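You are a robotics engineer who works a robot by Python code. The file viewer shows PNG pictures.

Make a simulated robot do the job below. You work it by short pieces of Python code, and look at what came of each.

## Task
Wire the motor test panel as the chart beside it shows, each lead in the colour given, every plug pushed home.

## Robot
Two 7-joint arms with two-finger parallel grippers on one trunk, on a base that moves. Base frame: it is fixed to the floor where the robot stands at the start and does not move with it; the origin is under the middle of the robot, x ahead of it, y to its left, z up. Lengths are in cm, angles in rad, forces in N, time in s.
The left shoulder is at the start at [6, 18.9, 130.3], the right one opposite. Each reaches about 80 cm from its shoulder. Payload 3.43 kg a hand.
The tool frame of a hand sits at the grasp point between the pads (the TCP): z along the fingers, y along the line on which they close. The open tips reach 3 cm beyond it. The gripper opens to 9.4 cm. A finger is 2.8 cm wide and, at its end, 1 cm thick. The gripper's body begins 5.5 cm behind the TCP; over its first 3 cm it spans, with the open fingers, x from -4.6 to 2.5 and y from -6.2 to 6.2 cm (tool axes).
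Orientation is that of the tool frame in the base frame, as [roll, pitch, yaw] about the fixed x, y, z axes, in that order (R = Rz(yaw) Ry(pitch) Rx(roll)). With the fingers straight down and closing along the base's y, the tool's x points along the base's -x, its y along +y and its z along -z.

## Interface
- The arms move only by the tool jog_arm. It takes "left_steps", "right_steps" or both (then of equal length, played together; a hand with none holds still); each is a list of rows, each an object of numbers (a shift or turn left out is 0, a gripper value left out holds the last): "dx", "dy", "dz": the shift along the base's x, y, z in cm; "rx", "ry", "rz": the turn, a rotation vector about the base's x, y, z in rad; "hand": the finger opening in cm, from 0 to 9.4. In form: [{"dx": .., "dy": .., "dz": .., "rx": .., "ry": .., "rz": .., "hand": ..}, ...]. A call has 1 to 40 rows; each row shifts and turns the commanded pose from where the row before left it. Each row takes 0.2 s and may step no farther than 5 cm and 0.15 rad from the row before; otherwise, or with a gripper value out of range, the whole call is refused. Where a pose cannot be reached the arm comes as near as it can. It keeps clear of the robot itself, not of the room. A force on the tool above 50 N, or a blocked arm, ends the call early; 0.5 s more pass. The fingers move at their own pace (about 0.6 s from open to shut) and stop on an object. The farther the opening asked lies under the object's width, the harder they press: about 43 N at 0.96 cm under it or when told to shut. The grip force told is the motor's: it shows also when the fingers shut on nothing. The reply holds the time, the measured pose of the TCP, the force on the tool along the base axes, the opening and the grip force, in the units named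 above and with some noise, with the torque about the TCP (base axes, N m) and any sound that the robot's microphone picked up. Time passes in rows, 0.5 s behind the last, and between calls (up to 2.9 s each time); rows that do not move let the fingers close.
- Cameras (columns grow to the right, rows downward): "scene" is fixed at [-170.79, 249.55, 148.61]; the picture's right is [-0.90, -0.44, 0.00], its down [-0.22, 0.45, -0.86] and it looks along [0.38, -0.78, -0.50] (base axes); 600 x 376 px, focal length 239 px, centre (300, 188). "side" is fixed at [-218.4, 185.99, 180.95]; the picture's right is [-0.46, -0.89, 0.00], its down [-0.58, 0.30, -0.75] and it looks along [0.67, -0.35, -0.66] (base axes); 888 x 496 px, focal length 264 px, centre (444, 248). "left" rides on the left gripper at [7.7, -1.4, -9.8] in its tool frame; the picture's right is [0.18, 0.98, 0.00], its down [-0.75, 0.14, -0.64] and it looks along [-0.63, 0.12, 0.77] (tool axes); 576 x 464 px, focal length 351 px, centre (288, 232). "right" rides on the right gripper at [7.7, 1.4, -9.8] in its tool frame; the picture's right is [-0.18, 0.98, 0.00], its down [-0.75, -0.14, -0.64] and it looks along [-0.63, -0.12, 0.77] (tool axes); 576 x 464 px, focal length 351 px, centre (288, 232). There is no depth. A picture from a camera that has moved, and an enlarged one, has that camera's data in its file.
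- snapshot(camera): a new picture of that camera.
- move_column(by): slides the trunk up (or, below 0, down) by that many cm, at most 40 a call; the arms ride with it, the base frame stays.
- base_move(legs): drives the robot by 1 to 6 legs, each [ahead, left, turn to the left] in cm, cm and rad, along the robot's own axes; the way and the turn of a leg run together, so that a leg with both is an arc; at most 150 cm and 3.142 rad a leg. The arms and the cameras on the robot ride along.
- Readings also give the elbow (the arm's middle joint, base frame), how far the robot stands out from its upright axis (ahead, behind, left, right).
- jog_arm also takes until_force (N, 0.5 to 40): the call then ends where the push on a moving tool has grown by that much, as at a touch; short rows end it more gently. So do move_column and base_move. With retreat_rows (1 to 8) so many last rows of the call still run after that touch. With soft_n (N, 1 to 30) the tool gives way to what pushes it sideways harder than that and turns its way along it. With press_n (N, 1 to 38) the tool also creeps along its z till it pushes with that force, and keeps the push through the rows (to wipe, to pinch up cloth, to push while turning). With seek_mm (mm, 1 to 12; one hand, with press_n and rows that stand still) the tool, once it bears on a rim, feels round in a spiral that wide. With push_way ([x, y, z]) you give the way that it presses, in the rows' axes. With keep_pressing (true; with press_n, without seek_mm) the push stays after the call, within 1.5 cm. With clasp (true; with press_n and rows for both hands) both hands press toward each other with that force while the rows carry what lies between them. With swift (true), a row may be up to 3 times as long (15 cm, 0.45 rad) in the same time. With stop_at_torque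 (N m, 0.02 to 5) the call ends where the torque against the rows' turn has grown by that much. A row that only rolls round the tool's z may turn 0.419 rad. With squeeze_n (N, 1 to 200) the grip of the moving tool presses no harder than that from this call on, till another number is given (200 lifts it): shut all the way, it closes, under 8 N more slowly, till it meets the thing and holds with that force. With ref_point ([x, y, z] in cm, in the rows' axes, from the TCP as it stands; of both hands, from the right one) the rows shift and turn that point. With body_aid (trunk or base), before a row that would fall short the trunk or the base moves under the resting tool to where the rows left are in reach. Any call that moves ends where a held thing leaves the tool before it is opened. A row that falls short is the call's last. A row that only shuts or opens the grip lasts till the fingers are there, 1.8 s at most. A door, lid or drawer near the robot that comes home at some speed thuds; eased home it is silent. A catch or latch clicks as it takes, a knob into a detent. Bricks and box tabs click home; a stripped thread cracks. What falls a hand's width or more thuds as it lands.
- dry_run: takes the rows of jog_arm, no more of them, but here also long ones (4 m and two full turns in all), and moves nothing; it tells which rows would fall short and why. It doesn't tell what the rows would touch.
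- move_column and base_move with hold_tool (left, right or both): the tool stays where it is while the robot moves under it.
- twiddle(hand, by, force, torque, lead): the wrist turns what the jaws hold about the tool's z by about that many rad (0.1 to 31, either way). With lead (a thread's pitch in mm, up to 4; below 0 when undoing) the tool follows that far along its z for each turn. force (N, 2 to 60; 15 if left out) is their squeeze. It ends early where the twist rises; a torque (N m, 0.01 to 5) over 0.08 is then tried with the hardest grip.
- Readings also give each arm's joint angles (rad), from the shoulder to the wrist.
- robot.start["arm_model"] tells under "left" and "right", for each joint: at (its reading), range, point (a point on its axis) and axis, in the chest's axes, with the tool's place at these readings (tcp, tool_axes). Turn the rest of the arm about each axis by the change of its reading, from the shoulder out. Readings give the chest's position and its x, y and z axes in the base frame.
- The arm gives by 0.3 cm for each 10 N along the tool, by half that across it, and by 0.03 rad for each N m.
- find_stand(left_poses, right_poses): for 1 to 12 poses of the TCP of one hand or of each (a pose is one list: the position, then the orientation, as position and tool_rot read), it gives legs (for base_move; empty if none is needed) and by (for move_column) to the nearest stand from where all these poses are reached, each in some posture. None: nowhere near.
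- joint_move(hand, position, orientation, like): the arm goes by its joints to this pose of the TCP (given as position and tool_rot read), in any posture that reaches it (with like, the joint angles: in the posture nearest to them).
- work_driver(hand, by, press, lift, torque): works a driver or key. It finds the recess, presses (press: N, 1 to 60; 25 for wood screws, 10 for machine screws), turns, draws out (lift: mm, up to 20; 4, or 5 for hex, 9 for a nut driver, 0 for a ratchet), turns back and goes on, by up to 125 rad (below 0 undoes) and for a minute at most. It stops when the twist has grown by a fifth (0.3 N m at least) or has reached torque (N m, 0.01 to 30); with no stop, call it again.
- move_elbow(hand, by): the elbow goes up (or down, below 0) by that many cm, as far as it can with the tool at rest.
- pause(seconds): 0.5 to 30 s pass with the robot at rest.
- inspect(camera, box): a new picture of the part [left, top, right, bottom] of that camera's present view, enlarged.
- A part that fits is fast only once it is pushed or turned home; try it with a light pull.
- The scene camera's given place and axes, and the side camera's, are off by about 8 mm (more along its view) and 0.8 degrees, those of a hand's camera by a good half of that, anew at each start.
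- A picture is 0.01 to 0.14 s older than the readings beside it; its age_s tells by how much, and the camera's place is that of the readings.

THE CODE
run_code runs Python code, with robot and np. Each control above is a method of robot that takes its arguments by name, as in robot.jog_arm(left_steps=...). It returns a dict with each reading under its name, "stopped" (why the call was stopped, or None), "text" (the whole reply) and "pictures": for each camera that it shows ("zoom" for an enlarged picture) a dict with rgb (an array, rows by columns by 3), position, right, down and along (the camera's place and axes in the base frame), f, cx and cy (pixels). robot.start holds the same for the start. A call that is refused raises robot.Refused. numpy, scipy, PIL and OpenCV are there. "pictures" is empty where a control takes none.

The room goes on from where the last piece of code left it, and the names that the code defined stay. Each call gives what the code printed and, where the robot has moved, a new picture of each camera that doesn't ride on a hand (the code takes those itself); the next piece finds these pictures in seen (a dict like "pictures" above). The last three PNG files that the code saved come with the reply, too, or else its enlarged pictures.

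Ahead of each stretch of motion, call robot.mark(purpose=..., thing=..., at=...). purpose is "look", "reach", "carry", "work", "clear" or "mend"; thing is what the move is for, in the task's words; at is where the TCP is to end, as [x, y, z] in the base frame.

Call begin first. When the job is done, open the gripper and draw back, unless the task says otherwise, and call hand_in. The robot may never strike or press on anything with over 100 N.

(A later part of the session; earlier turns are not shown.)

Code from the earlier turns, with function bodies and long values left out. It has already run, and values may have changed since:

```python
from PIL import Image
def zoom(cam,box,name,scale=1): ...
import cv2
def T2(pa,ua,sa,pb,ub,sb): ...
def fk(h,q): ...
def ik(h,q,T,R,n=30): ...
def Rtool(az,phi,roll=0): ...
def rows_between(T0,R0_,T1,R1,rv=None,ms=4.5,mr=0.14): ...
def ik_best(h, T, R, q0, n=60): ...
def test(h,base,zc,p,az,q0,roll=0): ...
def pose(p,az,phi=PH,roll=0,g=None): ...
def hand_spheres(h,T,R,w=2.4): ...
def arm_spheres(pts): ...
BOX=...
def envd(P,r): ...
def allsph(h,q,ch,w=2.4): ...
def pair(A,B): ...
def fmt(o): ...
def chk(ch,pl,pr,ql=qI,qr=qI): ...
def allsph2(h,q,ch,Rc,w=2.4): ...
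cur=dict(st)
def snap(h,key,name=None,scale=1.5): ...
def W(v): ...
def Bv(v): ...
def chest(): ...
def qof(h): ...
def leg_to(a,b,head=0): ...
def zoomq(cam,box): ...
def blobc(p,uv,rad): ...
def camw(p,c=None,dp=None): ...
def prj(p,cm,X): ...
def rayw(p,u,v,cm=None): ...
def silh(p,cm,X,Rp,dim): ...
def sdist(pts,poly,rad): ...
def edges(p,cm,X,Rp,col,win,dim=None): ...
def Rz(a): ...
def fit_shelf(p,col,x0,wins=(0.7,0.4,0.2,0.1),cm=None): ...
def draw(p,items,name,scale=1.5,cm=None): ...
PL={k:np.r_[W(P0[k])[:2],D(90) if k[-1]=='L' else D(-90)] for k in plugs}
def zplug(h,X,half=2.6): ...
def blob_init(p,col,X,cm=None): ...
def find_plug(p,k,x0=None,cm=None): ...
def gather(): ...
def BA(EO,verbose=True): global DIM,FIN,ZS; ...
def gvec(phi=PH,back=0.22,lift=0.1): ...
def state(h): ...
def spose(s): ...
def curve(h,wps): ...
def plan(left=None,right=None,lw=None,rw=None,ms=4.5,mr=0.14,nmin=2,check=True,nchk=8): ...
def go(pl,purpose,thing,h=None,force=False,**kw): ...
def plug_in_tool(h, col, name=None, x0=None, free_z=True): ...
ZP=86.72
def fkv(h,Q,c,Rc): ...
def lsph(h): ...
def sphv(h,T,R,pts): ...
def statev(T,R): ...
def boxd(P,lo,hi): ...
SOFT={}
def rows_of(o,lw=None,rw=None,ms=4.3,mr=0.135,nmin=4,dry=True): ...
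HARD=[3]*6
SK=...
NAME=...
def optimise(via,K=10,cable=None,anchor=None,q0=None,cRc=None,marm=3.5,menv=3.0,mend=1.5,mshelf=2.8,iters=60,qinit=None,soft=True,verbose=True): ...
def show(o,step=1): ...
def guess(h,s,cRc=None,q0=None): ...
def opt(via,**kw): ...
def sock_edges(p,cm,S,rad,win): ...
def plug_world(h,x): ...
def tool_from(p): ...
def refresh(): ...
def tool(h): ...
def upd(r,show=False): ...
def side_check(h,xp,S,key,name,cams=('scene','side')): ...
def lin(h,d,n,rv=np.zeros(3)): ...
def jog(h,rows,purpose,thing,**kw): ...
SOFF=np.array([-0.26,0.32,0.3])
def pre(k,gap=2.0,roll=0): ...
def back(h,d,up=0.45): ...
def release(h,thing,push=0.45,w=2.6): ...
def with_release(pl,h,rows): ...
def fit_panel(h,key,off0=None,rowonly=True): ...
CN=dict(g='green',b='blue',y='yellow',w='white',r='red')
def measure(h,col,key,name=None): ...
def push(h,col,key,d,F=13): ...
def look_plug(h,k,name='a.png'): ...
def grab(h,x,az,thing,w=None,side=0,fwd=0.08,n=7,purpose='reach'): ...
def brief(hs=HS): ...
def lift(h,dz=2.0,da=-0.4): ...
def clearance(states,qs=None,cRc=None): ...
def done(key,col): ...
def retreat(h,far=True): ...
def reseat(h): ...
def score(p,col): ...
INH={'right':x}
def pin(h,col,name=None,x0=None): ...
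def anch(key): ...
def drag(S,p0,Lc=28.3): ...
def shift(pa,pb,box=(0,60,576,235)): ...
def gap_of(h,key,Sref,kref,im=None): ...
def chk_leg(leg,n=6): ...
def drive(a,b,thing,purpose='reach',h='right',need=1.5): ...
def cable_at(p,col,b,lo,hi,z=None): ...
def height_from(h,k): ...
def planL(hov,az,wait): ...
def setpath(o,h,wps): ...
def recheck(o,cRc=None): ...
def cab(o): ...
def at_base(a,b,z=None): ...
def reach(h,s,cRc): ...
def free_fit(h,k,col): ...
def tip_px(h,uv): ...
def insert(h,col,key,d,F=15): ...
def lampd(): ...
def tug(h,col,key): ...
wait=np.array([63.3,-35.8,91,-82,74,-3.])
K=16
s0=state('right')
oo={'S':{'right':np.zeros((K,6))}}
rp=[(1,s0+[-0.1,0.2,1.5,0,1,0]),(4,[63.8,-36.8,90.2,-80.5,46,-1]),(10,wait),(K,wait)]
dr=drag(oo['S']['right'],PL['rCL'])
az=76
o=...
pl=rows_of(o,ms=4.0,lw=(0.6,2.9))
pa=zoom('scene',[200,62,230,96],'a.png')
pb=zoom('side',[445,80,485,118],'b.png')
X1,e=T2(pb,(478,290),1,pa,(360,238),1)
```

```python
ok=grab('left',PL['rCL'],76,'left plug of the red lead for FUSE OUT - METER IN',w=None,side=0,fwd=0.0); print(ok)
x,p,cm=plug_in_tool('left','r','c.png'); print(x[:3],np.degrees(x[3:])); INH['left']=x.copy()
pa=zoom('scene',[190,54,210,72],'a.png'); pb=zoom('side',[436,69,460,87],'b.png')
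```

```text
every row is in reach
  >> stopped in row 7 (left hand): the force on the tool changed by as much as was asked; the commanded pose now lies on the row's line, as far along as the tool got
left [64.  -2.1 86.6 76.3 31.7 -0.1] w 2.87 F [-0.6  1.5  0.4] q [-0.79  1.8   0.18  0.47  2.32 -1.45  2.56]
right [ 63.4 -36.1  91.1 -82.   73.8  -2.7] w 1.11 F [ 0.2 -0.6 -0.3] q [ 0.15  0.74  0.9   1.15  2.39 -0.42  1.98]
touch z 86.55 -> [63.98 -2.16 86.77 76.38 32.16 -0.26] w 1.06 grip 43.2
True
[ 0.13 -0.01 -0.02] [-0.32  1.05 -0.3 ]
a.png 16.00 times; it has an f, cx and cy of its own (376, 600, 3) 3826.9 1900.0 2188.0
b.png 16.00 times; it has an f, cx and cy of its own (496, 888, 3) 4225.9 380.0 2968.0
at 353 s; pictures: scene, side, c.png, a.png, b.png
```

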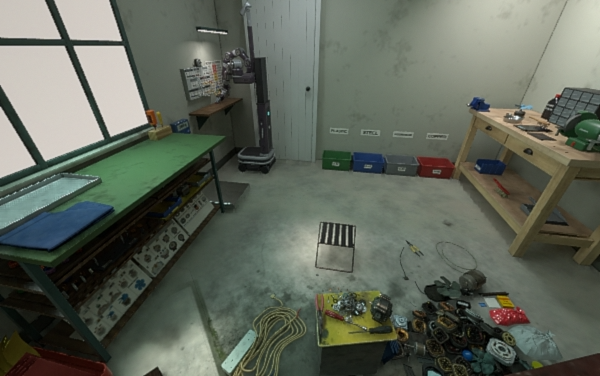

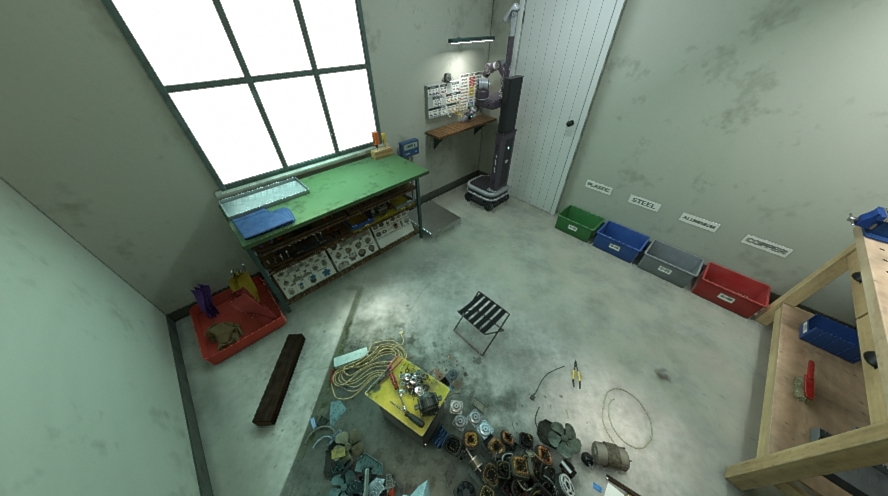

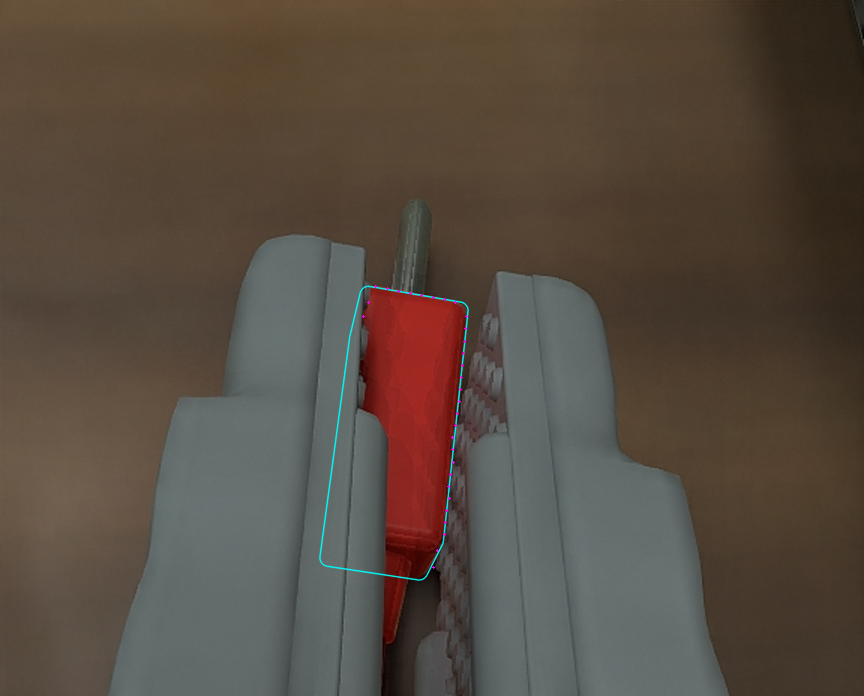

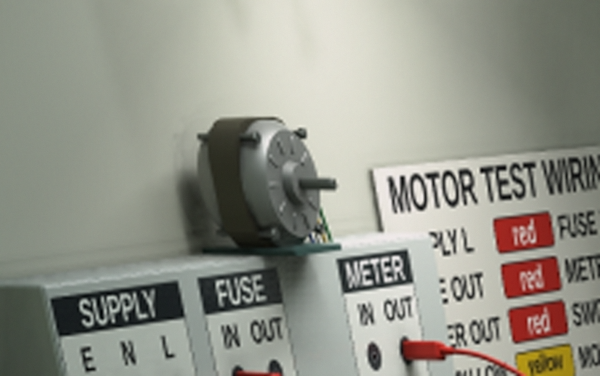

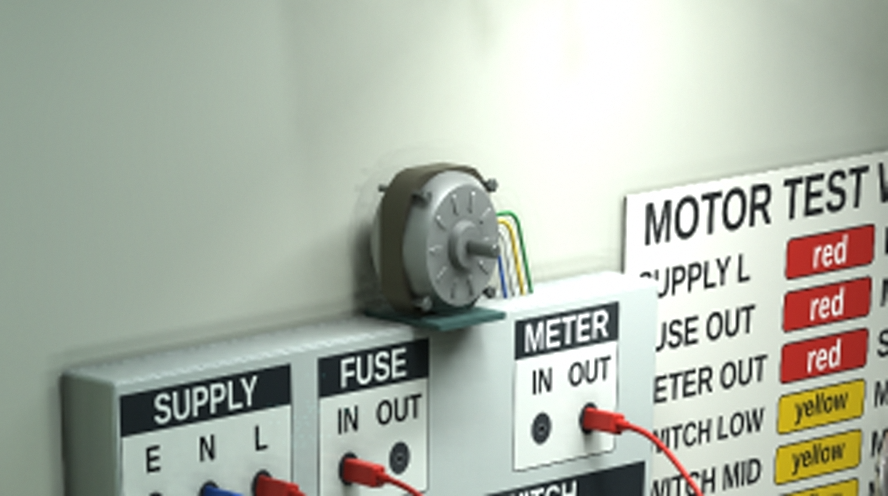

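```python
for n,ub,ua in(('shaft tip',(496,252),(335,184)),('hub',(470,247),(298,183)),('plate FL',(438,328),(291,253)),('plate FR',(504,316),(341,246)),('bolt UL',(423,200),(256,136)),('bolt UR',(494,186),(303,133)),('FO',(399,460),(280,372)),('EI',(541,429),(375,357))):
    print(n,T2(pb,ub,1,pa,ua,1))
print(SK['FO']+SOFF,SK['EI']+SOFF)
for h,ros in(('left',(0,10,20,30,40)),('right',(-20,-10,0,10))):
  for ro in ros:
    s=pre('FO',-1.65,ro); T,R=spose(s); sy=-1 if h=='left' else 1
    q,e=reach(h,s,chest())
    print(h,ro,'cam',(T+R@[7.7,sy*1.4,-9.8]).round(1),'sphere',(T+R@[8.7,sy*1.65,-11]).round(1),'rail',[(T+R@[2.5,y,-5.6]).round(1) for y in(-4.8,4.8)],q,round(e,2))
```

```text
shaft tip (array([ 61.4 ,  19.15, 133.12]), array([0.01, 0.01]))
hub (array([ 64.54,  18.38, 133.03]), array([0.07, 0.07]))
plate FL (array([ 64.22,  21.45, 129.  ]), array([0.04, 0.04]))
plate FR (array([ 63.45,  16.31, 129.14]), array([0.01, 0.01]))
bolt UL (array([ 64.37,  22.71, 136.01]), array([0.08, 0.08]))
bolt UR (array([ 64.98,  15.86, 135.95]), array([0.04, 0.04]))
FO (array([ 65.29,  23.82, 121.86]), array([0.05, 0.05]))
EI (array([ 66.11,   9.98, 121.66]), array([0.02, 0.02]))
[ 66.04  23.16 121.96] [ 66.04  10.16 121.96]
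left 0 cam [ 58.5  24.6 135.8] sphere [ 58.   24.8 137.3] rail [array([ 59.3,  28. , 129.2]), array([ 59.3,  18.4, 129.2])] [ 0.32  0.28  0.16  2.57 -0.22 -0.9   3.  ] 16.69
left 10 cam [ 58.5  22.1 135.9] sphere [ 58.   22.1 137.4] rail [array([ 59.3,  26.6, 129.9]), array([ 59.3,  17.2, 128.2])] [ 0.35  0.24  0.12  2.57 -0.28 -0.81  3.  ] 1.0
left 20 cam [ 58.5  19.7 135.5] sphere [ 58.   19.4 136.9] rail [array([ 59.3,  25.2, 130.4]), array([ 59.3,  16.2, 127.1])] [ 0.26 -0.04  0.55  2.34 -0.07 -0.76  2.76] 0.0
left 30 cam [ 58.5  17.4 134.7] sphere [ 58.   16.9 136.1] rail [array([ 59.3,  23.7, 130.6]), array([ 59.3,  15.3, 125.8])] [ 0.17 -0.04  0.6   2.33  0.16 -0.85  2.5 ] 0.0
left 40 cam [ 58.5  15.3 133.5] sphere [ 58.   14.5 134.8] rail [array([ 59.3,  22.1, 130.6]), array([ 59.3,  14.8, 124.4])] [ 0.08 -0.02  0.65  2.31  0.33 -0.97  2.29] 0.0
right -20 cam [ 58.5  26.6 135.5] sphere [ 58.   26.9 136.9] rail [array([ 59.3,  30.2, 127.1]), array([ 59.3,  21.1, 130.4])] [-1.2   1.05  0.16  0.76  2.01 -1.25  1.44] 0.0
right -10 cam [ 58.5  24.2 135.9] sphere [ 58.   24.2 137.4] rail [array([ 59.3,  29.2, 128.2]), array([ 59.3,  19.7, 129.9])] [-1.18  0.91  0.25  0.89  1.98 -1.11  1.66] 0.0
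right 0 cam [ 58.5  21.8 135.8] sphere [ 58.   21.5 137.3] rail [array([ 59.3,  28. , 129.2]), array([ 59.3,  18.4, 129.2])] [-1.16  0.77  0.39  0.95  1.92 -0.98  1.88] 0.0
right 10 cam [ 58.5  19.4 135.4] sphere [ 58.   18.9 136.8] rail [array([ 59.3,  26.6, 129.9]), array([ 59.3,  17.2, 128.2])] [-1.15  0.59  0.68  0.85  1.87 -0.88  2.06] 0.0
at 353 s; pictures: none, as the robot has not moved
```

```python
BOX['motor']=([63.3,14.5,128.7],[72,24,138.5]); BOX['shaft']=([60.8,18.5,132.5],[65,19.8,133.7])
SOFT['red2']=([51,2,109.5],[66,6.3,122.5])
K=18
o=opt({'left':[(1,state('left')+[-0.6,-0.1,1.9,0,0,0],[.3,.3,.6,.1,.1,.1]),(K-2,pre('FO',4,22)+[0,-1.5,0.5,0,0,0],[.05,.1,.2,.03,.03,0]),(K,pre('FO',1.5,22),[3,3,3,3,3,.1])],
       'right':[(K,[57,-2,124,-25,45,0],[.15,.1,.1,.02,.02,.01])]},K=K,cable=28.0,mshelf=2.4,menv=2.6)
show(o); recheck(o); pl=rows_of(o,ms=4.0)
```

```text
costs [np.float64(9.01), np.float64(3.07), np.float64(3.15)] {'l-panel': (1.6, 18), 'l-shelf': (2.1, 1), 'l-pFI': (2.6, 18), 'l-pWI': (2.6, 7), 'l-pEO': (2.6, 10), 'l-red1': (2.1, 18), 'l-red2': (0.3, 13), 'r-wall': (2.6, 1), 'arms': (3.5, 2)} cable 26.8..24.4
   left end [ 61.6  23.2 121.9   0.   32.   24.1] q [ 0.25 -0.15  0.64  2.41 -0.   -0.82  2.66]
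   right end [ 57.1  -3.3 122.8 -43.   61.4  -1.8] q [-0.86  0.32  0.16  1.8   2.54 -1.01  1.97]
[[ 63  -2  89  72  31   0  63 -35  93 -80  74  -5  27   4]
 [ 63  -2  92  66  28   0  62 -33  95 -78  74  -6  25   3]
 [ 62  -2  96  60  26   2  62 -32  97 -76  74  -6  24   4]
 [ 62  -2 100  54  24   3  62 -30  99 -73  74  -7  22   4]
 [ 61  -2 104  48  22   5  62 -28 100 -71  74  -7  20   6]
 [ 61  -2 108  41  21   6  61 -26 102 -69  74  -8  19   4]
 [ 61  -2 113  35  20   8  61 -24 104 -67  73  -8  18   4]
 [ 61  -2 117  28  18   9  61 -22 106 -65  73  -8  18   4]
 [ 61   0 120  22  17  10  60 -21 107 -62  72  -7  19   4]
 [ 61   2 123  17  16  11  60 -19 109 -60  71  -7  20   4]
 [ 61   5 125  14  16  13  60 -17 111 -58  70  -7  21   4]
 [ 61   9 125  12  15  15  59 -15 113 -56  69  -6  22   6]
 [ 61  12 125  11  15  17  59 -13 114 -54  68  -6  23   7]
 [ 61  15 124  11  16  19  59 -11 116 -52  66  -5  23   7]
 [ 61  18 123  10  18  21  58  -9 118 -50  65  -4  24   8]
 [ 61  20 122   8  21  23  58  -7 119 -47  64  -4  25   8]
 [ 61  22 122   5  26  24  58  -5 121 -45  63  -3  25   9]
 [ 62  23 122   0  32  24  57  -3 123 -43  61  -2  24   8]]
{'l-shelf': (2.1, 1), 'arms': (3.5, 2), 'l-red2': (0.3, 13), 'l-panel': (1.6, 18), 'l-red1': (2.1, 18)}
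n 19 every row is in reach
at 353 s; pictures: scene, side
```

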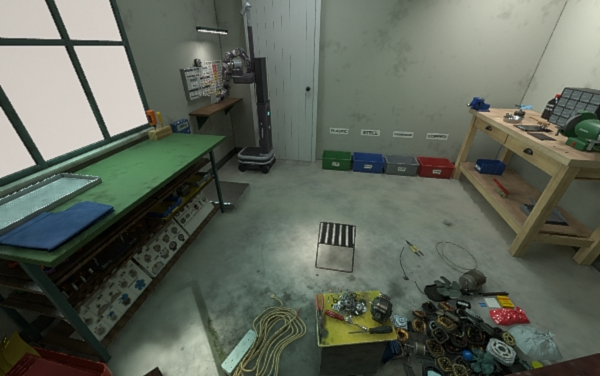

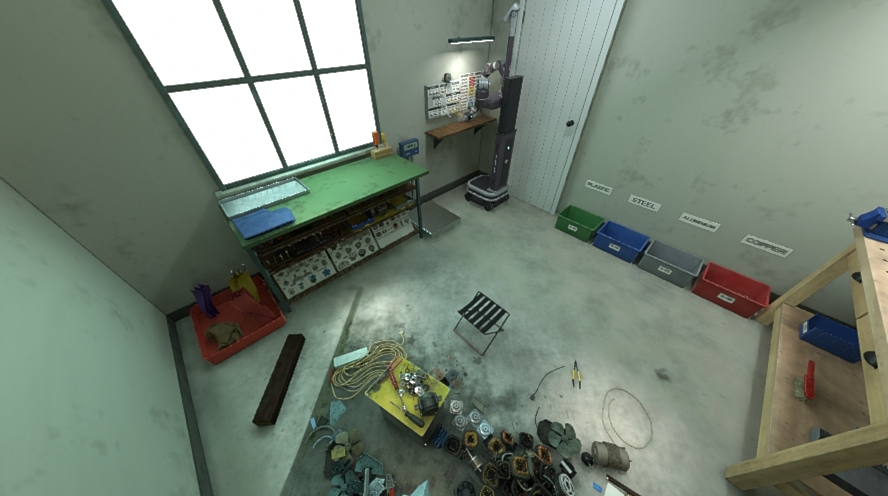

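```python
r=go(pl,'carry','red plug to FUSE OUT','left'); print(lampd())
snap('left','t','b.png',1.5)
zoom('scene',[186,50,236,96],'c.png')
S,tip,xp,d=measure('left','r','FO','a.png')
gap_of('left','FI',S,'FO'); gap_of('left','SL',S,'FO')
```

```text
left [ 61.5  23.2 121.9  -0.2  31.7  23.9] w 1.07 F [-0.2  0.3  0. ] q [ 0.24 -0.3   0.8   2.33 -0.   -0.75  2.66]
right [ 56.9  -3.1 122.8 -43.1  61.6  -1.9] w 1.11 F [0.2 0.1 0.9] q [-0.85  0.07  0.62  1.5   2.57 -1.08  1.91]
{'left': 12.2, 'right': 7.4}
c.png 8.17 times; it has an f, cx and cy of its own (376, 600, 3) 1955.1 1027.5 1128.0
panel off [-0.33  0.24  0.31] sd [0.05 0.02 0.06] rot [-0.    0.02  0.01] [('FO', 40, 0.003)]
pin shift from body fit: lat -0.00 ax 0.11 contrast 4.31 4.59
in hand [ 0.17  0.   -0.04] [0.56 1.42 0.14] socket-tip [ 1.51 -0.08 -0.09]
FI gap 0.09 roll 9 tilt [-0.51  0.56] disc pts 24 edge pts 52
SL gap 0.04 roll 19 tilt [-0.09  0.3 ] disc pts 23 edge pts 58
at 358 s; pictures: scene, side, b.png, c.png, a.png
```

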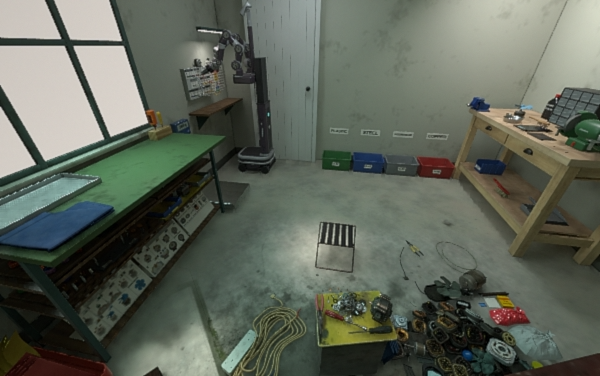

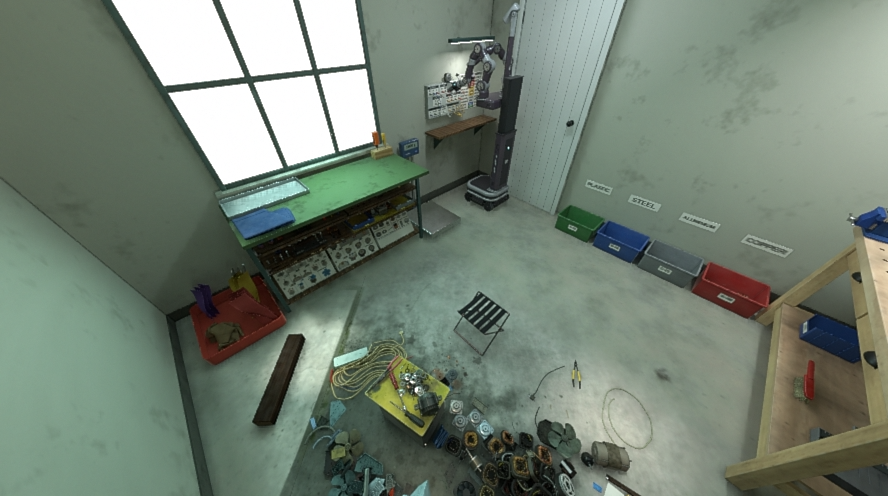

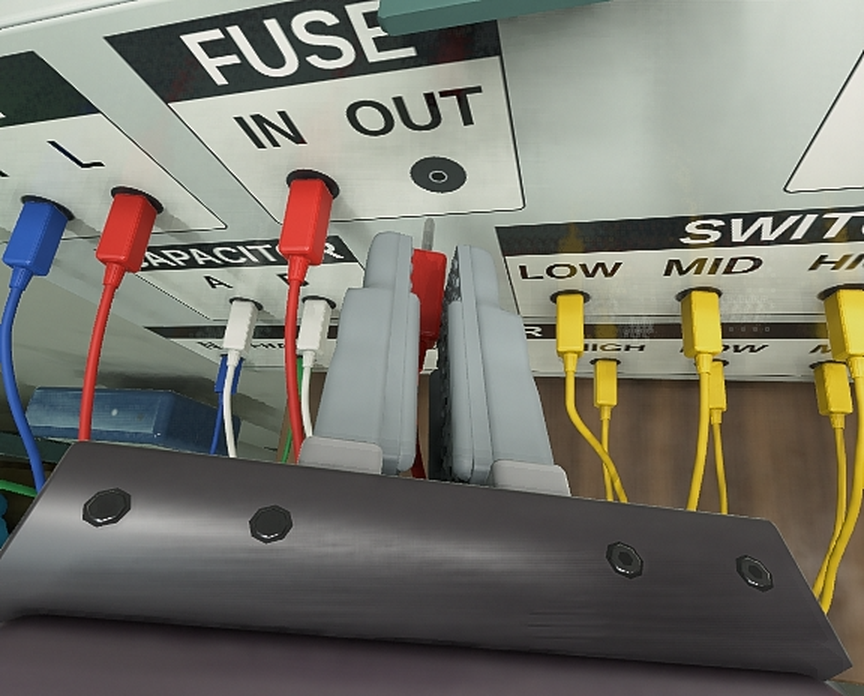

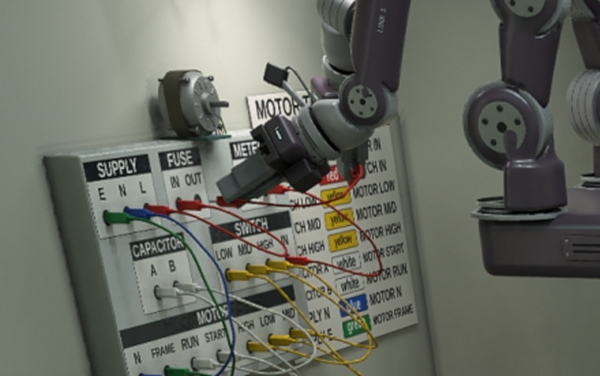

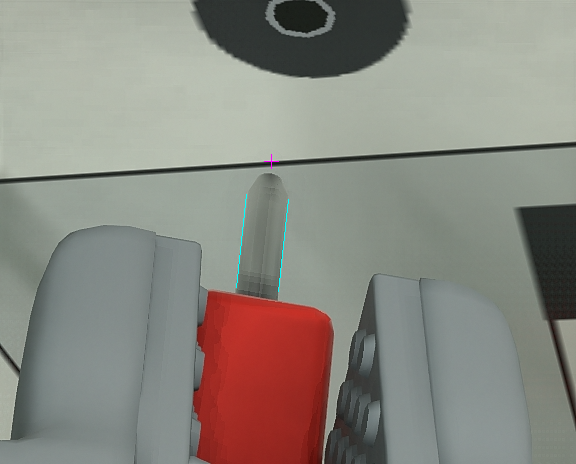

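```python
def tug(h,col,key):
    res_=max(0,-W(cur[h+'_ft_force'])[0]); L=float(np.clip((res_+2.5)/21,0.3,0.55))
    r=jog(h,lin(h,[-L,0,0],int(np.ceil(L/0.09))),'work','light pull on the %s plug in %s'%(CN[col],NAME[key]),until_force=float(np.clip(res_+2.0,4,9)))
    print('stopped' if r['stopped'] else 'ran out'); return True
S,xx=fit_panel('left','FO'); t1=tip_px('left',(270,173)); d=S-t1+[0,-0.015,0.035]; print(d)
t=robot.dry_run(left_steps=lin('left',[3.7,0,0],4))['text']; print(t)
if t.startswith('every'):
    ok=insert('left','r','FO',d,F=17); print(ok)
    p1=zoomq('left',[250,125,330,189]); Image.fromarray(p1['rgb'].astype(np.uint8)).save('b.png')
    zoom('scene',[186,50,236,96],'c.png'); snap('left','t','a.png',1.5)
```

```text
panel off [-0.33  0.24  0.31] sd [0.05 0.02 0.06] rot [0.   0.02 0.01] [('FO', 40, 0.003)]
[ 1.62 -0.09 -0.05]
every row is in reach
  >> heard: snap
  >> stopped in row 19 (left hand): the force on the tool changed by as much as was asked; the commanded pose now lies on the row's line, as far along as the tool got
left [ 64.35  23.02 122.    -0.05  32.21  23.84] w 1.07 F [-6.9 -0.   1.7] M [0.01 0.01 0.01]
went in 1.26 snap True
left [ 64.53  23.11 121.92  -0.42  31.83  23.85] w 1.07 F [-2.1 -1.4  2.3] M [-0.02 -0.06 -0.03]
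ran out
True
c.png 8.17 times; it has an f, cx and cy of its own (376, 600, 3) 1955.1 1027.5 1128.0
at 363 s; pictures: scene, side, b.png, c.png, a.png
```

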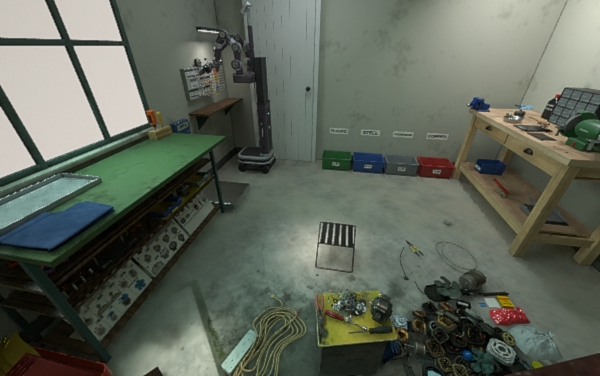

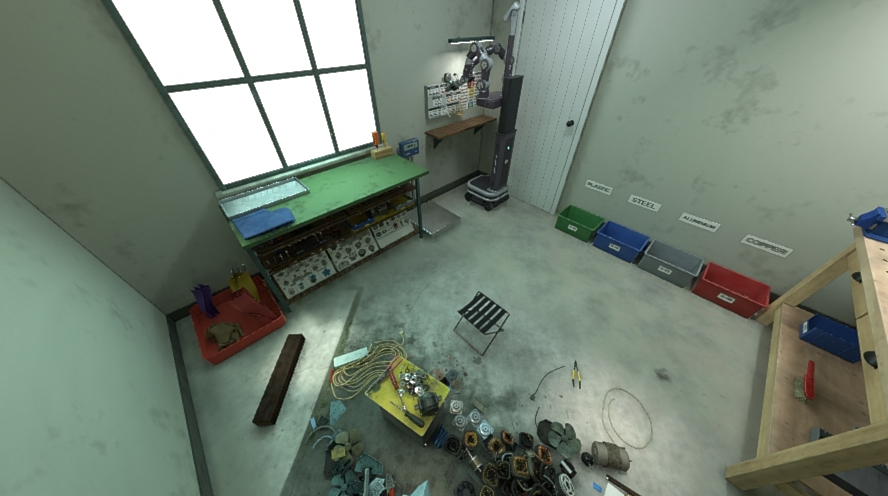

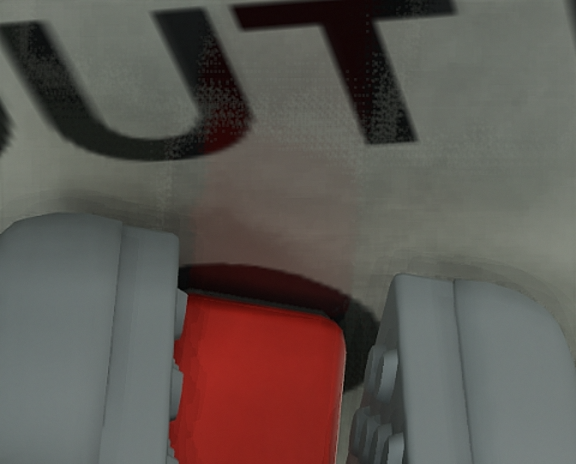

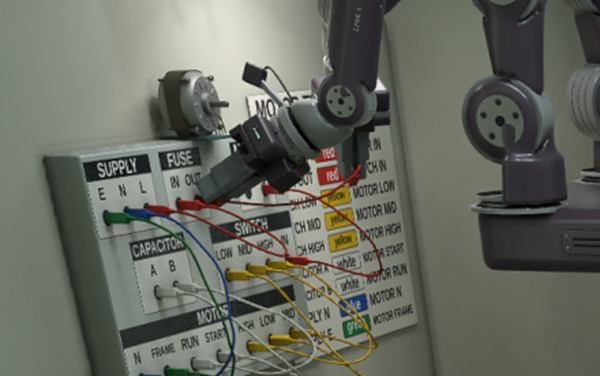

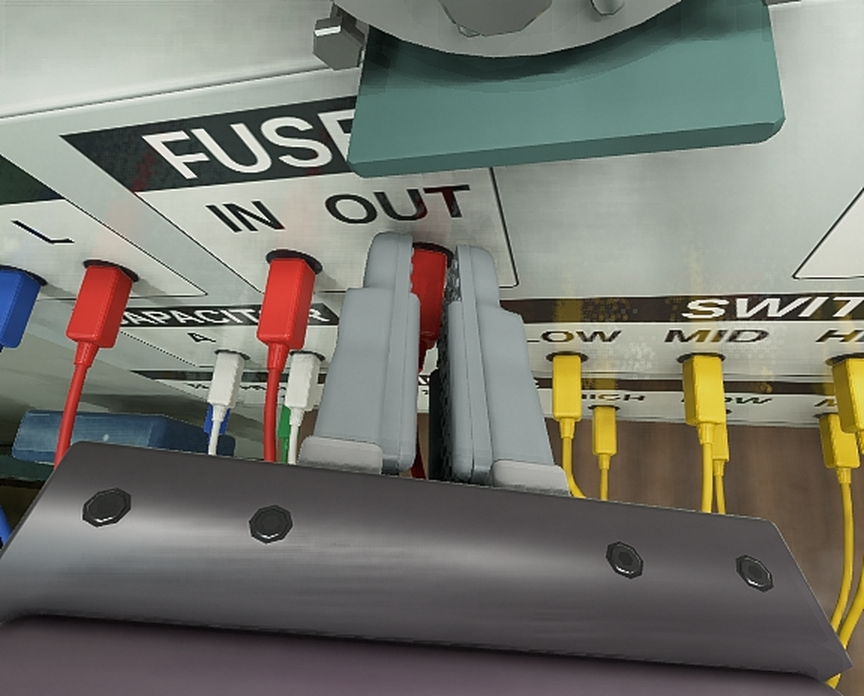

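```python
def crop_of(h,key,Sref,kref,half=22):
    full=robot.snapshot(camera=h)['pictures'][h]; full['hand']=h; cm=camw(full); Sx=Sref+SK[key]-SK[kref]
    uv,z=prj(full,cm,Sx-[0.4,0,0]); u,v=uv[0]; hf=max(12,1.7*351/z[0])
    if not(z[0]>3 and 0<u<576 and 0<v<464): return None
    u=np.clip(u,hf+1,575-hf); v=np.clip(v,hf*.8+1,463-hf*.8); p=zoomq(h,[u-hf,v-hf*.8,u+hf,v+hf*.8]); im=cv2.resize(p['rgb'].astype(np.uint8),(288,232),interpolation=cv2.INTER_AREA)
    cv2.putText(im,key,(4,22),cv2.FONT_HERSHEY_SIMPLEX,0.8,(255,0,255),2); return im
def sheet(h,keys,Sref,kref,name):
    ims=[i for i in(crop_of(h,k,Sref,kref) for k in keys) if i is not None]
    while len(ims)%4: ims.append(np.zeros_like(ims[0]))
    Image.fromarray(np.vstack([np.hstack(ims[i:i+4]) for i in range(0,len(ims),4)])).save(name)
ks=['SL','FI','CA','CB','WL','WM','MH','MM']
for k in ks:
    try: gap_of('left',k,S,'FO')
    except Exception as e: print(k,e)
sheet('left',ks,S,'FO','a.png')
```

```text
SL gap 0.03 roll 21 tilt [-0.4  -0.01] disc pts 25 edge pts 59
FI gap 0.08 roll 11 tilt [-0.25  0.71] disc pts 25 edge pts 53
CA gap 0.10 roll 16 tilt [-0.49  0.25] disc pts 25 edge pts 19
CB gap 0.02 roll 9 tilt [-0.33  0.01] disc pts 24 edge pts 32
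WL gap 0.04 roll -2 tilt [-0.29  0.67] disc pts 27 edge pts 52
WM gap 0.03 roll 12 tilt [0.31 0.05] disc pts 24 edge pts 55
MH gap 0.03 roll 10 tilt [-0.19 -0.12] disc pts 27 edge pts 50
MM gap -0.09 roll 9 tilt [ 0.46 -0.28] disc pts 8 edge pts 48
at 363 s; pictures: a.png
```

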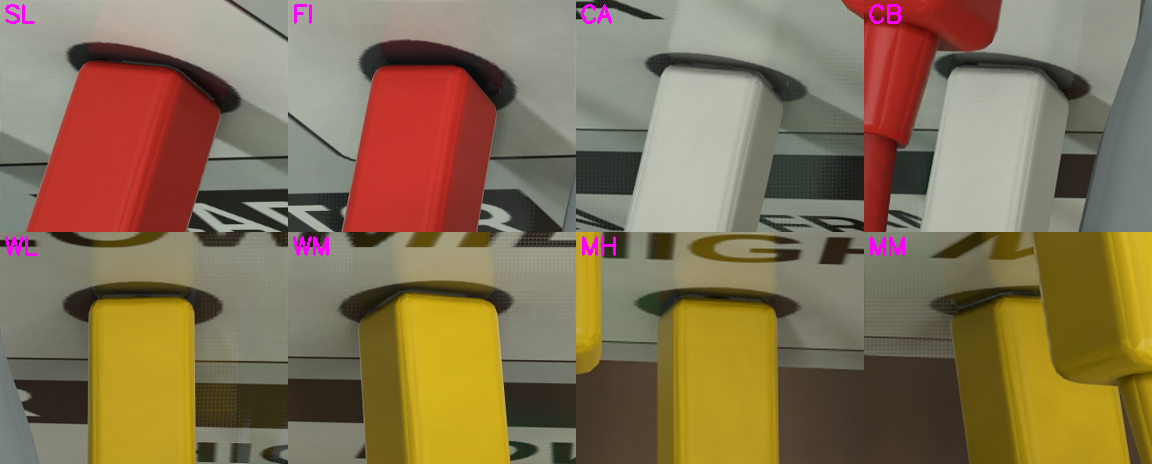

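```python
T,R=tool('left'); full=robot.snapshot(camera='left')['pictures']['left']; full['hand']='left'; o_,Rc_=camw(full); cmT=(R.T@(o_-T),R.T@Rc_)
def vis(s,keys):
    T,R=spose(np.array(s,float)); cm=(T+R@cmT[0],R@cmT[1]); out={}
    for k in keys:
        uv,z=prj(full,cm,SK[k]+SOFF-[0.5,0,0]); u,v=uv[0]; ok=8<u<568 and v>8 and(v<140 or((u<185 or u>380) and v<290)); out[k]=(int(u),int(v),int(z[0]),'ok' if ok else '--')
    return out
for s in([56,31,125,20,35,22],[55,33,126,25,40,20],[55,34,126,25,45,15],[54,33,126,30,48,15],[56,36,126,25,42,20]):
    print(s,reach('left',s,chest()),vis(s,['SE','SN','MN','MF','MR','MS','CA']))
```

```text
[56, 31, 125, 20, 35, 22] (array([ 0.38, -0.24,  0.48,  2.51,  0.32, -0.63,  2.54]), np.float64(0.0037992792921341927)) {'SE': (187, 33, 24, 'ok'), 'SN': (241, 46, 22, 'ok'), 'MN': (266, 163, 42, '--'), 'MF': (310, 179, 40, '--'), 'MR': (364, 198, 38, '--'), 'MS': (423, 219, 36, 'ok'), 'CA': (307, 138, 30, 'ok')}
[55, 33, 126, 25, 40, 20] (array([ 0.42, -0.24,  0.38,  2.47,  0.58, -0.44,  2.35]), np.float64(0.003570978365882707)) {'SE': (238, 8, 23, 'ok'), 'SN': (295, 30, 22, 'ok'), 'MN': (293, 139, 41, 'ok'), 'MF': (336, 161, 40, '--'), 'MR': (388, 187, 38, 'ok'), 'MS': (445, 215, 36, 'ok'), 'CA': (344, 125, 30, 'ok')}
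[55, 34, 126, 25, 45, 15] (array([ 0.51, -0.21,  0.32,  2.41,  0.59, -0.23,  2.32]), np.float64(0.0036035263058041213)) {'SE': (245, -13, 21, '--'), 'SN': (307, 17, 20, 'ok'), 'MN': (286, 120, 40, 'ok'), 'MF': (330, 145, 39, '--'), 'MR': (381, 173, 38, 'ok'), 'MS': (435, 204, 37, 'ok'), 'CA': (345, 113, 29, 'ok')}
[54, 33, 126, 30, 48, 15] (array([ 0.41, -0.2 ,  0.26,  2.43,  1.26, -0.28,  1.8 ]), np.float64(0.0028975159499787747)) {'SE': (264, -53, 20, '--'), 'SN': (324, -15, 20, '--'), 'MN': (298, 92, 39, 'ok'), 'MF': (340, 122, 39, 'ok'), 'MR': (388, 156, 38, 'ok'), 'MS': (438, 192, 37, 'ok'), 'CA': (356, 90, 29, 'ok')}
[56, 36, 126, 25, 42, 20] (array([ 0.52, -0.16,  0.35,  2.39,  0.5 , -0.36,  2.35]), np.float64(0.002811550629373358)) {'SE': (268, 28, 22, 'ok'), 'SN': (330, 54, 20, 'ok'), 'MN': (311, 149, 40, '--'), 'MF': (357, 173, 38, '--'), 'MR': (410, 201, 37, 'ok'), 'MS': (469, 231, 35, 'ok'), 'CA': (371, 143, 29, '--')}
at 363 s; pictures: none, as the robot has not moved
```

```python
import itertools
best=[]
for a,b,z,az,pt,ro in itertools.product((54,55.5),(32,35,38),(125,127),(15,22,30),(38,41,44,47),(10,18,26)):
    v=vis([a,b,z,az,pt,ro],['SE','SN','MN','MF']); m=min(v['SE'][1]-5,v['SN'][1]-5,143-v['MN'][1],max(143-v['MF'][1],min(v['MF'][0]-365,280-v['MF'][1])))
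    best.append((m-0.6*(b-32),[a,b,z,az,pt,ro],v))
best.sort(key=lambda t:-t[0]); n=0
for m,s,v in best[:40]:
    q,e=reach('left',s,chest())
    if e<0.05 and q[3]<2.46:
        print(round(m,1),s,q,v); n+=1
        if n>4: break
```

```text
7.2 [55.5, 35, 127, 22, 47, 26] [ 0.42 -0.16  0.28  2.4   1.03 -0.35  1.79] {'SE': (266, 16, 22, 'ok'), 'SN': (325, 37, 21, 'ok'), 'MN': (328, 129, 40, 'ok'), 'MF': (374, 149, 38, '--')}
5.4 [54, 38, 127, 15, 47, 26] [ 0.67 -0.16  0.27  2.41  0.08 -0.23  2.45] {'SE': (292, 14, 22, 'ok'), 'SN': (359, 26, 20, 'ok'), 'MN': (343, 129, 40, 'ok'), 'MF': (394, 144, 38, 'ok')}
4.4 [55.5, 38, 125, 15, 47, 26] [ 0.63 -0.11  0.34  2.36  0.17 -0.31  2.4 ] {'SE': (271, 15, 20, 'ok'), 'SN': (343, 28, 18, 'ok'), 'MN': (335, 135, 38, 'ok'), 'MF': (387, 151, 36, 'ok')}
4.2 [55.5, 35, 127, 30, 44, 26] [ 0.33 -0.14  0.3   2.39  1.16 -0.49  1.83] {'SE': (291, 18, 22, 'ok'), 'SN': (347, 45, 21, 'ok'), 'MN': (341, 137, 40, 'ok'), 'MF': (384, 163, 38, 'ok')}
3.4 [55.5, 38, 127, 30, 47, 18] [ 0.54 -0.09  0.24  2.33  1.12 -0.24  1.8 ] {'SE': (319, 25, 21, 'ok'), 'SN': (380, 63, 20, 'ok'), 'MN': (335, 136, 40, 'ok'), 'MF': (378, 166, 38, '--')}
at 363 s; pictures: none, as the robot has not moved
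```

```python
K=14; park=[55.5,35,127,23,46,26]
o=opt({'left':retreat('left',False)+[(K,park,[.6,.4,.6,.15,.2,.1])],
       'right':[(2,state('right'),[.1,.1,.1,.03,.03,.02]),(K-2,pre('EI',3.5,0)+[0,-0.5,1.2,0,0,0],[.05,.2,.2,.05,.05,0]),(K,pre('EI',1.5,0),[3,3,3,3,3,.03])]},K=K,cable=26,anchor=('right',anch('FO')),mshelf=2.4,menv=2.6)
show(o); recheck(o); pl=rows_of(o,ms=3.5); print(vis(o['S']['left'][-1],['SE','SN','MN','MF','MR','MS']))
```

```text
costs [np.float64(1.35), np.float64(1.44), np.float64(1.36)] {'l-panel': (0.9, 1), 'l-motor': (2.5, 1), 'l-pFO': (0.6, 1), 'l-red1': (2.5, 7), 'r-panel': (1.6, 14), 'r-pEO': (2.1, 14), 'r-red2': (0.8, 14), 'arms': (3.5, 5)} cable 25.0..13.4
   left end [ 55.5  35.  127.   23.7  45.8  28.6] q [ 0.36 -0.15  0.28  2.42  1.07 -0.45  1.79]
   right end [ 61.6  10.2 121.9   0.   32.    4.6] q [-1.09  0.12  0.87  1.43  1.6  -0.82  2.36]
[[ 62  23 124   3  31  27  57  -3 123 -40  62   1  25   6]
 [ 60  22 125   9  30  32  57  -3 123 -36  61   4  25   5]
 [ 60  23 125  15  30  35  57  -2 123 -32  61   7  25   4]
 [ 60  24 126  18  31  35  57  -1 124 -28  59  10  24   3]
 [ 60  25 126  19  33  35  57   0 124 -24  57  12  23   3]
 [ 59  27 126  19  35  35  57   1 124 -19  55  13  22   3]
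 [ 59  28 126  19  37  34  57   3 125 -15  52  13  21   3]
 [ 59  29 126  20  39  33  57   4 125 -12  49  13  20   3]
 [ 58  30 126  20  41  32  58   6 125  -8  45  12  19   4]
 [ 58  31 126  21  42  31  58   7 124  -5  42  11  17   3]
 [ 57  32 127  21  43  30  59   9 124  -3  39   9  16   3]
 [ 57  33 127  22  44  30  59   9 123  -2  36   8  15   4]
 [ 56  34 127  23  45  29  61  10 123  -1  34   6  14   4]
 [ 56  35 127  24  46  29  62  10 122   0  32   5  13   5]]
{'l-panel': (0.9, 1), 'l-pFO': (0.6, 1), 'arms': (3.4, 5), 'r-red2': (0.8, 14), 'r-panel': (1.6, 14), 'r-pEO': (2.1, 14)}
n 11 every row is in reach
{'SE': (275, 20, 22, 'ok'), 'SN': (332, 40, 21, 'ok'), 'MN': (339, 133, 40, 'ok'), 'MF': (386, 154, 38, 'ok'), 'MR': (442, 180, 36, 'ok'), 'MS': (507, 209, 33, 'ok')}
at 363 s; pictures: scene, side
```

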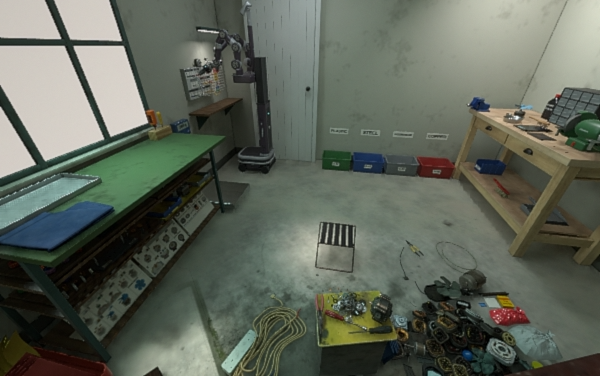

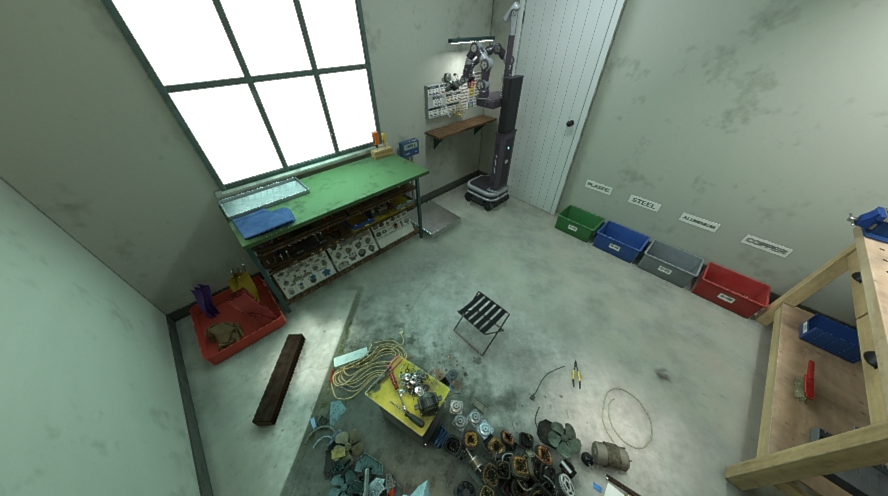

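```python
SFO=S.copy()
robot.mark(purpose='work',thing='light pull on the red plug in FUSE OUT',at=[float(v) for v in Bv(tool('left')[0])])
r=jog('left',lin('left',[-0.24,0,0],3),'work','light pull on the red plug in FUSE OUT',until_force=5)
pl=with_release(pl,'left',release('left','red plug in FUSE OUT',0.3,w=2.6))
r=go(pl,'carry','red plug to METER IN','right'); print(lampd())
snap('right','t','b.png',1.5)
snap('left','t','c.png',1.5)
S,tip,xp,d=measure('right','r','EI','a.png')
```

```text
left [ 64.46  23.08 121.91  -0.35  31.66  23.85] w 1.07 F [ 2.5 -0.9  2.3] M [ 0.03 -0.19 -0.06]
left [ 55.4  35.  126.8  23.9  45.8  28.8] w 2.58 F [1.  0.6 0.8] q [ 0.35 -0.18  0.33  2.39  1.09 -0.45  1.77]
right [ 61.4  10.5 121.8   0.2  32.1   4.8] w 1.11 F [ 0.3 -0.2 -0.1] q [-1.09  0.03  1.05  1.29  1.66 -0.83  2.28]
{'left': 10.3, 'right': 13.9}
panel off [-0.26  0.37  0.32] sd [0.05 0.01 0.06] rot [-0.   -0.01 -0.01] [('EI', 40, 0.002)]
pin shift from body fit: lat 0.02 ax 0.16 contrast 3.91 4.76
in hand [0.34 0.01 0.  ] [-0.84  0.34 -0.42] socket-tip [ 1.39 -0.25  0.1 ]
at 368 s; pictures: scene, side, b.png, c.png, a.png
```

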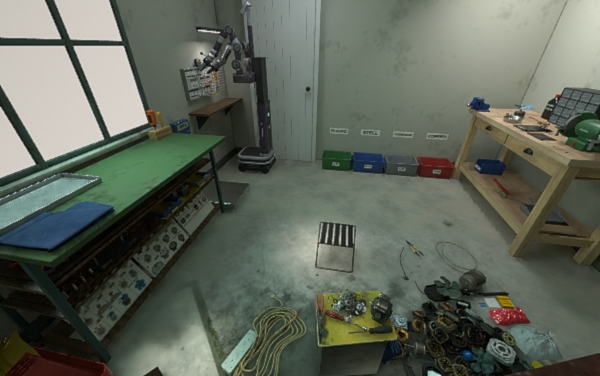

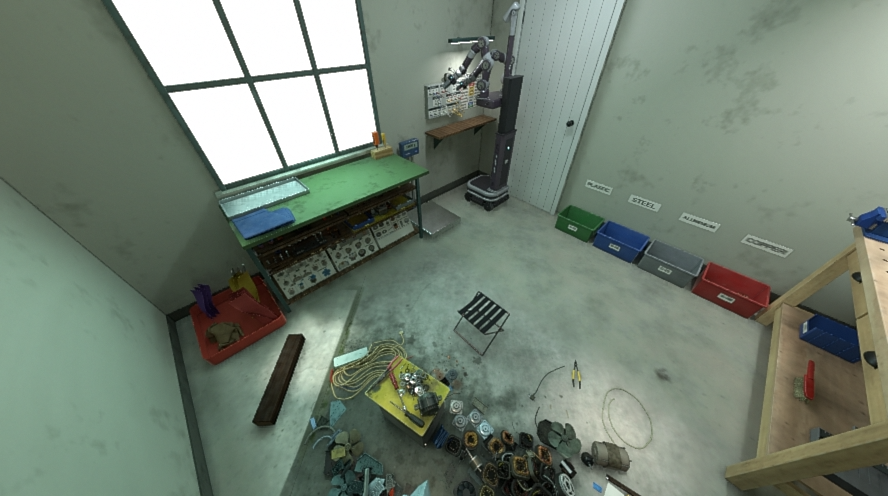

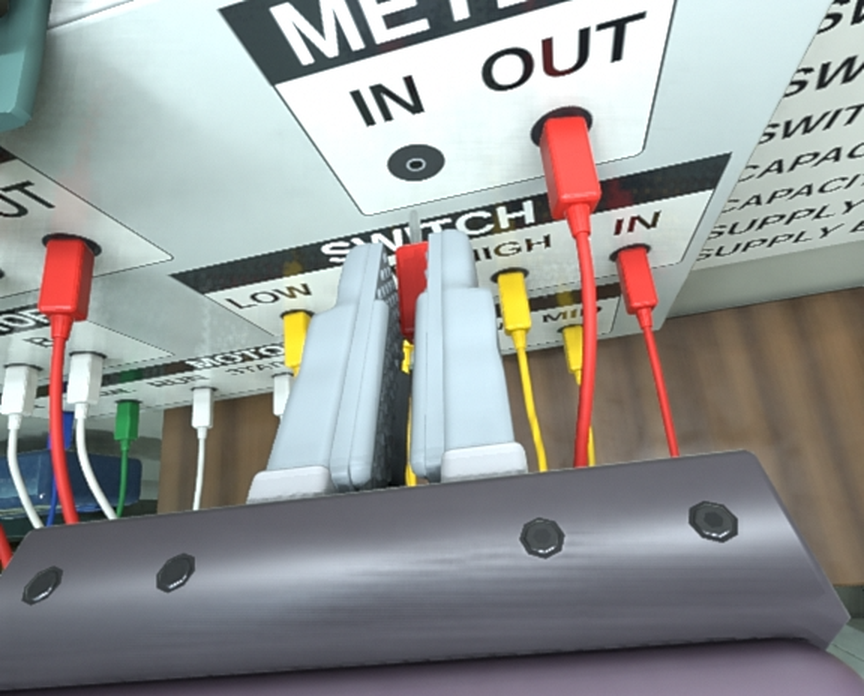

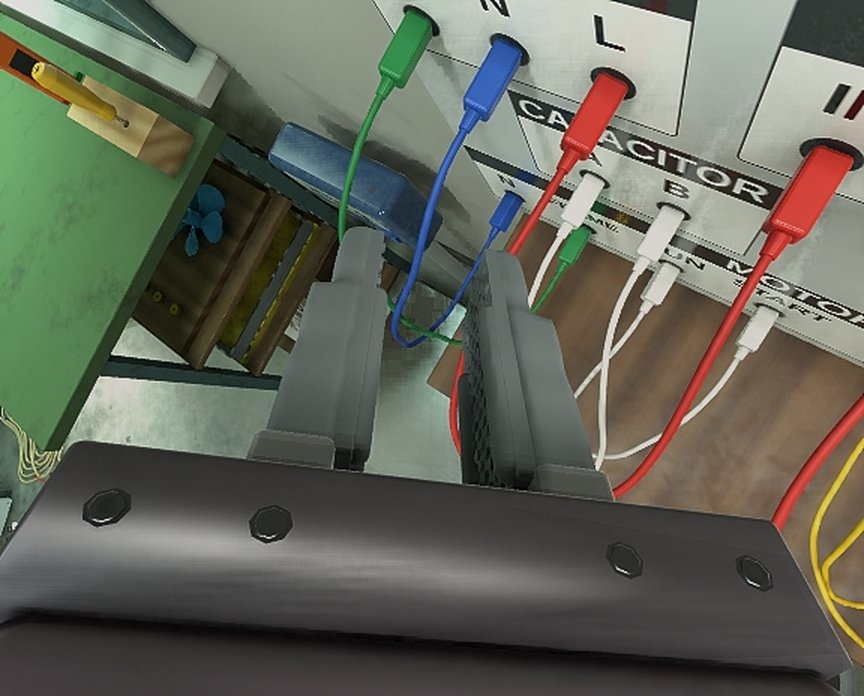

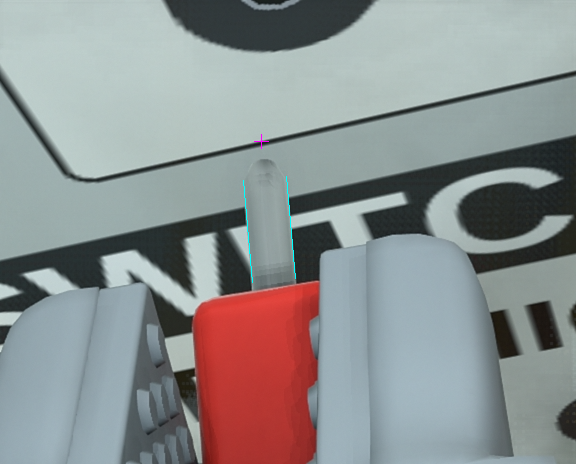

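```python
t1=tip_px('right',(263,158.5)); d=S-t1+[0,0,0.0]; print(d)
t=robot.dry_run(right_steps=lin('right',[3.6,-0.25,0.1],4))['text']; print(t)
if t.startswith('every'):
    ok=insert('right','r','EI',d,F=17); print(ok)
    p1=zoomq('right',[235,125,315,189]); Image.fromarray(p1['rgb'].astype(np.uint8)).save('b.png')
    ks=['FO','EO','WI','WH','MM','WL','MR','MF']
    for k in ks:
        try: gap_of('right',k,S,'EI')
        except Exception as e: print(k,e)
    sheet('right',ks,S,'EI','a.png')
    ks=['SE','SN','SL','FI','MN','MF','MR','MS','CA','CB']
    for k in ks:
        try: gap_of('left',k,SFO,'FO')
        except Exception as e: print(k,e)
    sheet('left',ks,SFO,'FO','c.png')
```

```text
[ 1.54 -0.25  0.1 ]
every row is in reach
  >> heard: snap
  >> stopped in row 19 (right hand): the force on the tool changed by as much as was asked; the commanded pose now lies on the row's line, as far along as the tool got
right [ 64.35  10.25 121.79   0.41  33.11   4.51] w 1.11 F [-7.7 -0.2 -2. ] M [-0.01  0.2   0.05]
went in 1.43 snap True
right [ 64.45  10.11 121.79  -0.26  32.21   4.58] w 1.11 F [-0.1 -0.7 -3.9] M [-0.01  0.14 -0.03]
ran out
True
FO gap 0.03 roll 27 tilt [0.27 0.21] disc pts 25 edge pts 59
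EO gap 0.05 roll -5 tilt [ 0.3 -0.4] disc pts 24 edge pts 47
WI gap 0.05 roll -10 tilt [-0.12 -0.27] disc pts 25 edge pts 53
WH gap 0.09 roll 5 tilt [ 0.11 -0.28] disc pts 23 edge pts 52
MM gap 0.03 roll 6 tilt [-0.18 -0.41] disc pts 25 edge pts 52
WL gap 0.04 roll 2 tilt [-0.26  0.61] disc pts 13 edge pts 23
MR gap -0.09 roll 39 tilt [-0.44  0.36] disc pts 0 edge pts 44
MF gap -0.09 roll 10 tilt [-0.7  0.4] disc pts 0 edge pts 12
SE gap 0.04 roll 19 tilt [-0.07 -0.06] disc pts 25 edge pts 59
SN gap 0.03 roll 18 tilt [0.33 0.01] disc pts 26 edge pts 59
SL gap 0.04 roll 16 tilt [0.03 0.08] disc pts 27 edge pts 58
FI gap 0.08 roll 1 tilt [0.05 0.19] disc pts 18 edge pts 59
MN gap 0.04 roll -9 tilt [-0.09  0.16] disc pts 26 edge pts 56
MF gap 0.12 roll 3 tilt [0.25 0.5 ] disc pts 19 edge pts 51
MR gap 0.11 roll 22 tilt [-0.03  0.36] disc pts 26 edge pts 51
MS gap 0.07 roll 1 tilt [-0.44  0.23] disc pts 27 edge pts 52
CA gap 0.06 roll 22 tilt [-0.02  0.21] disc pts 27 edge pts 37
CB gap 0.09 roll 13 tilt [-0.1   0.39] disc pts 27 edge pts 33
at 373 s; pictures: scene, side, b.png, a.png, c.png
```

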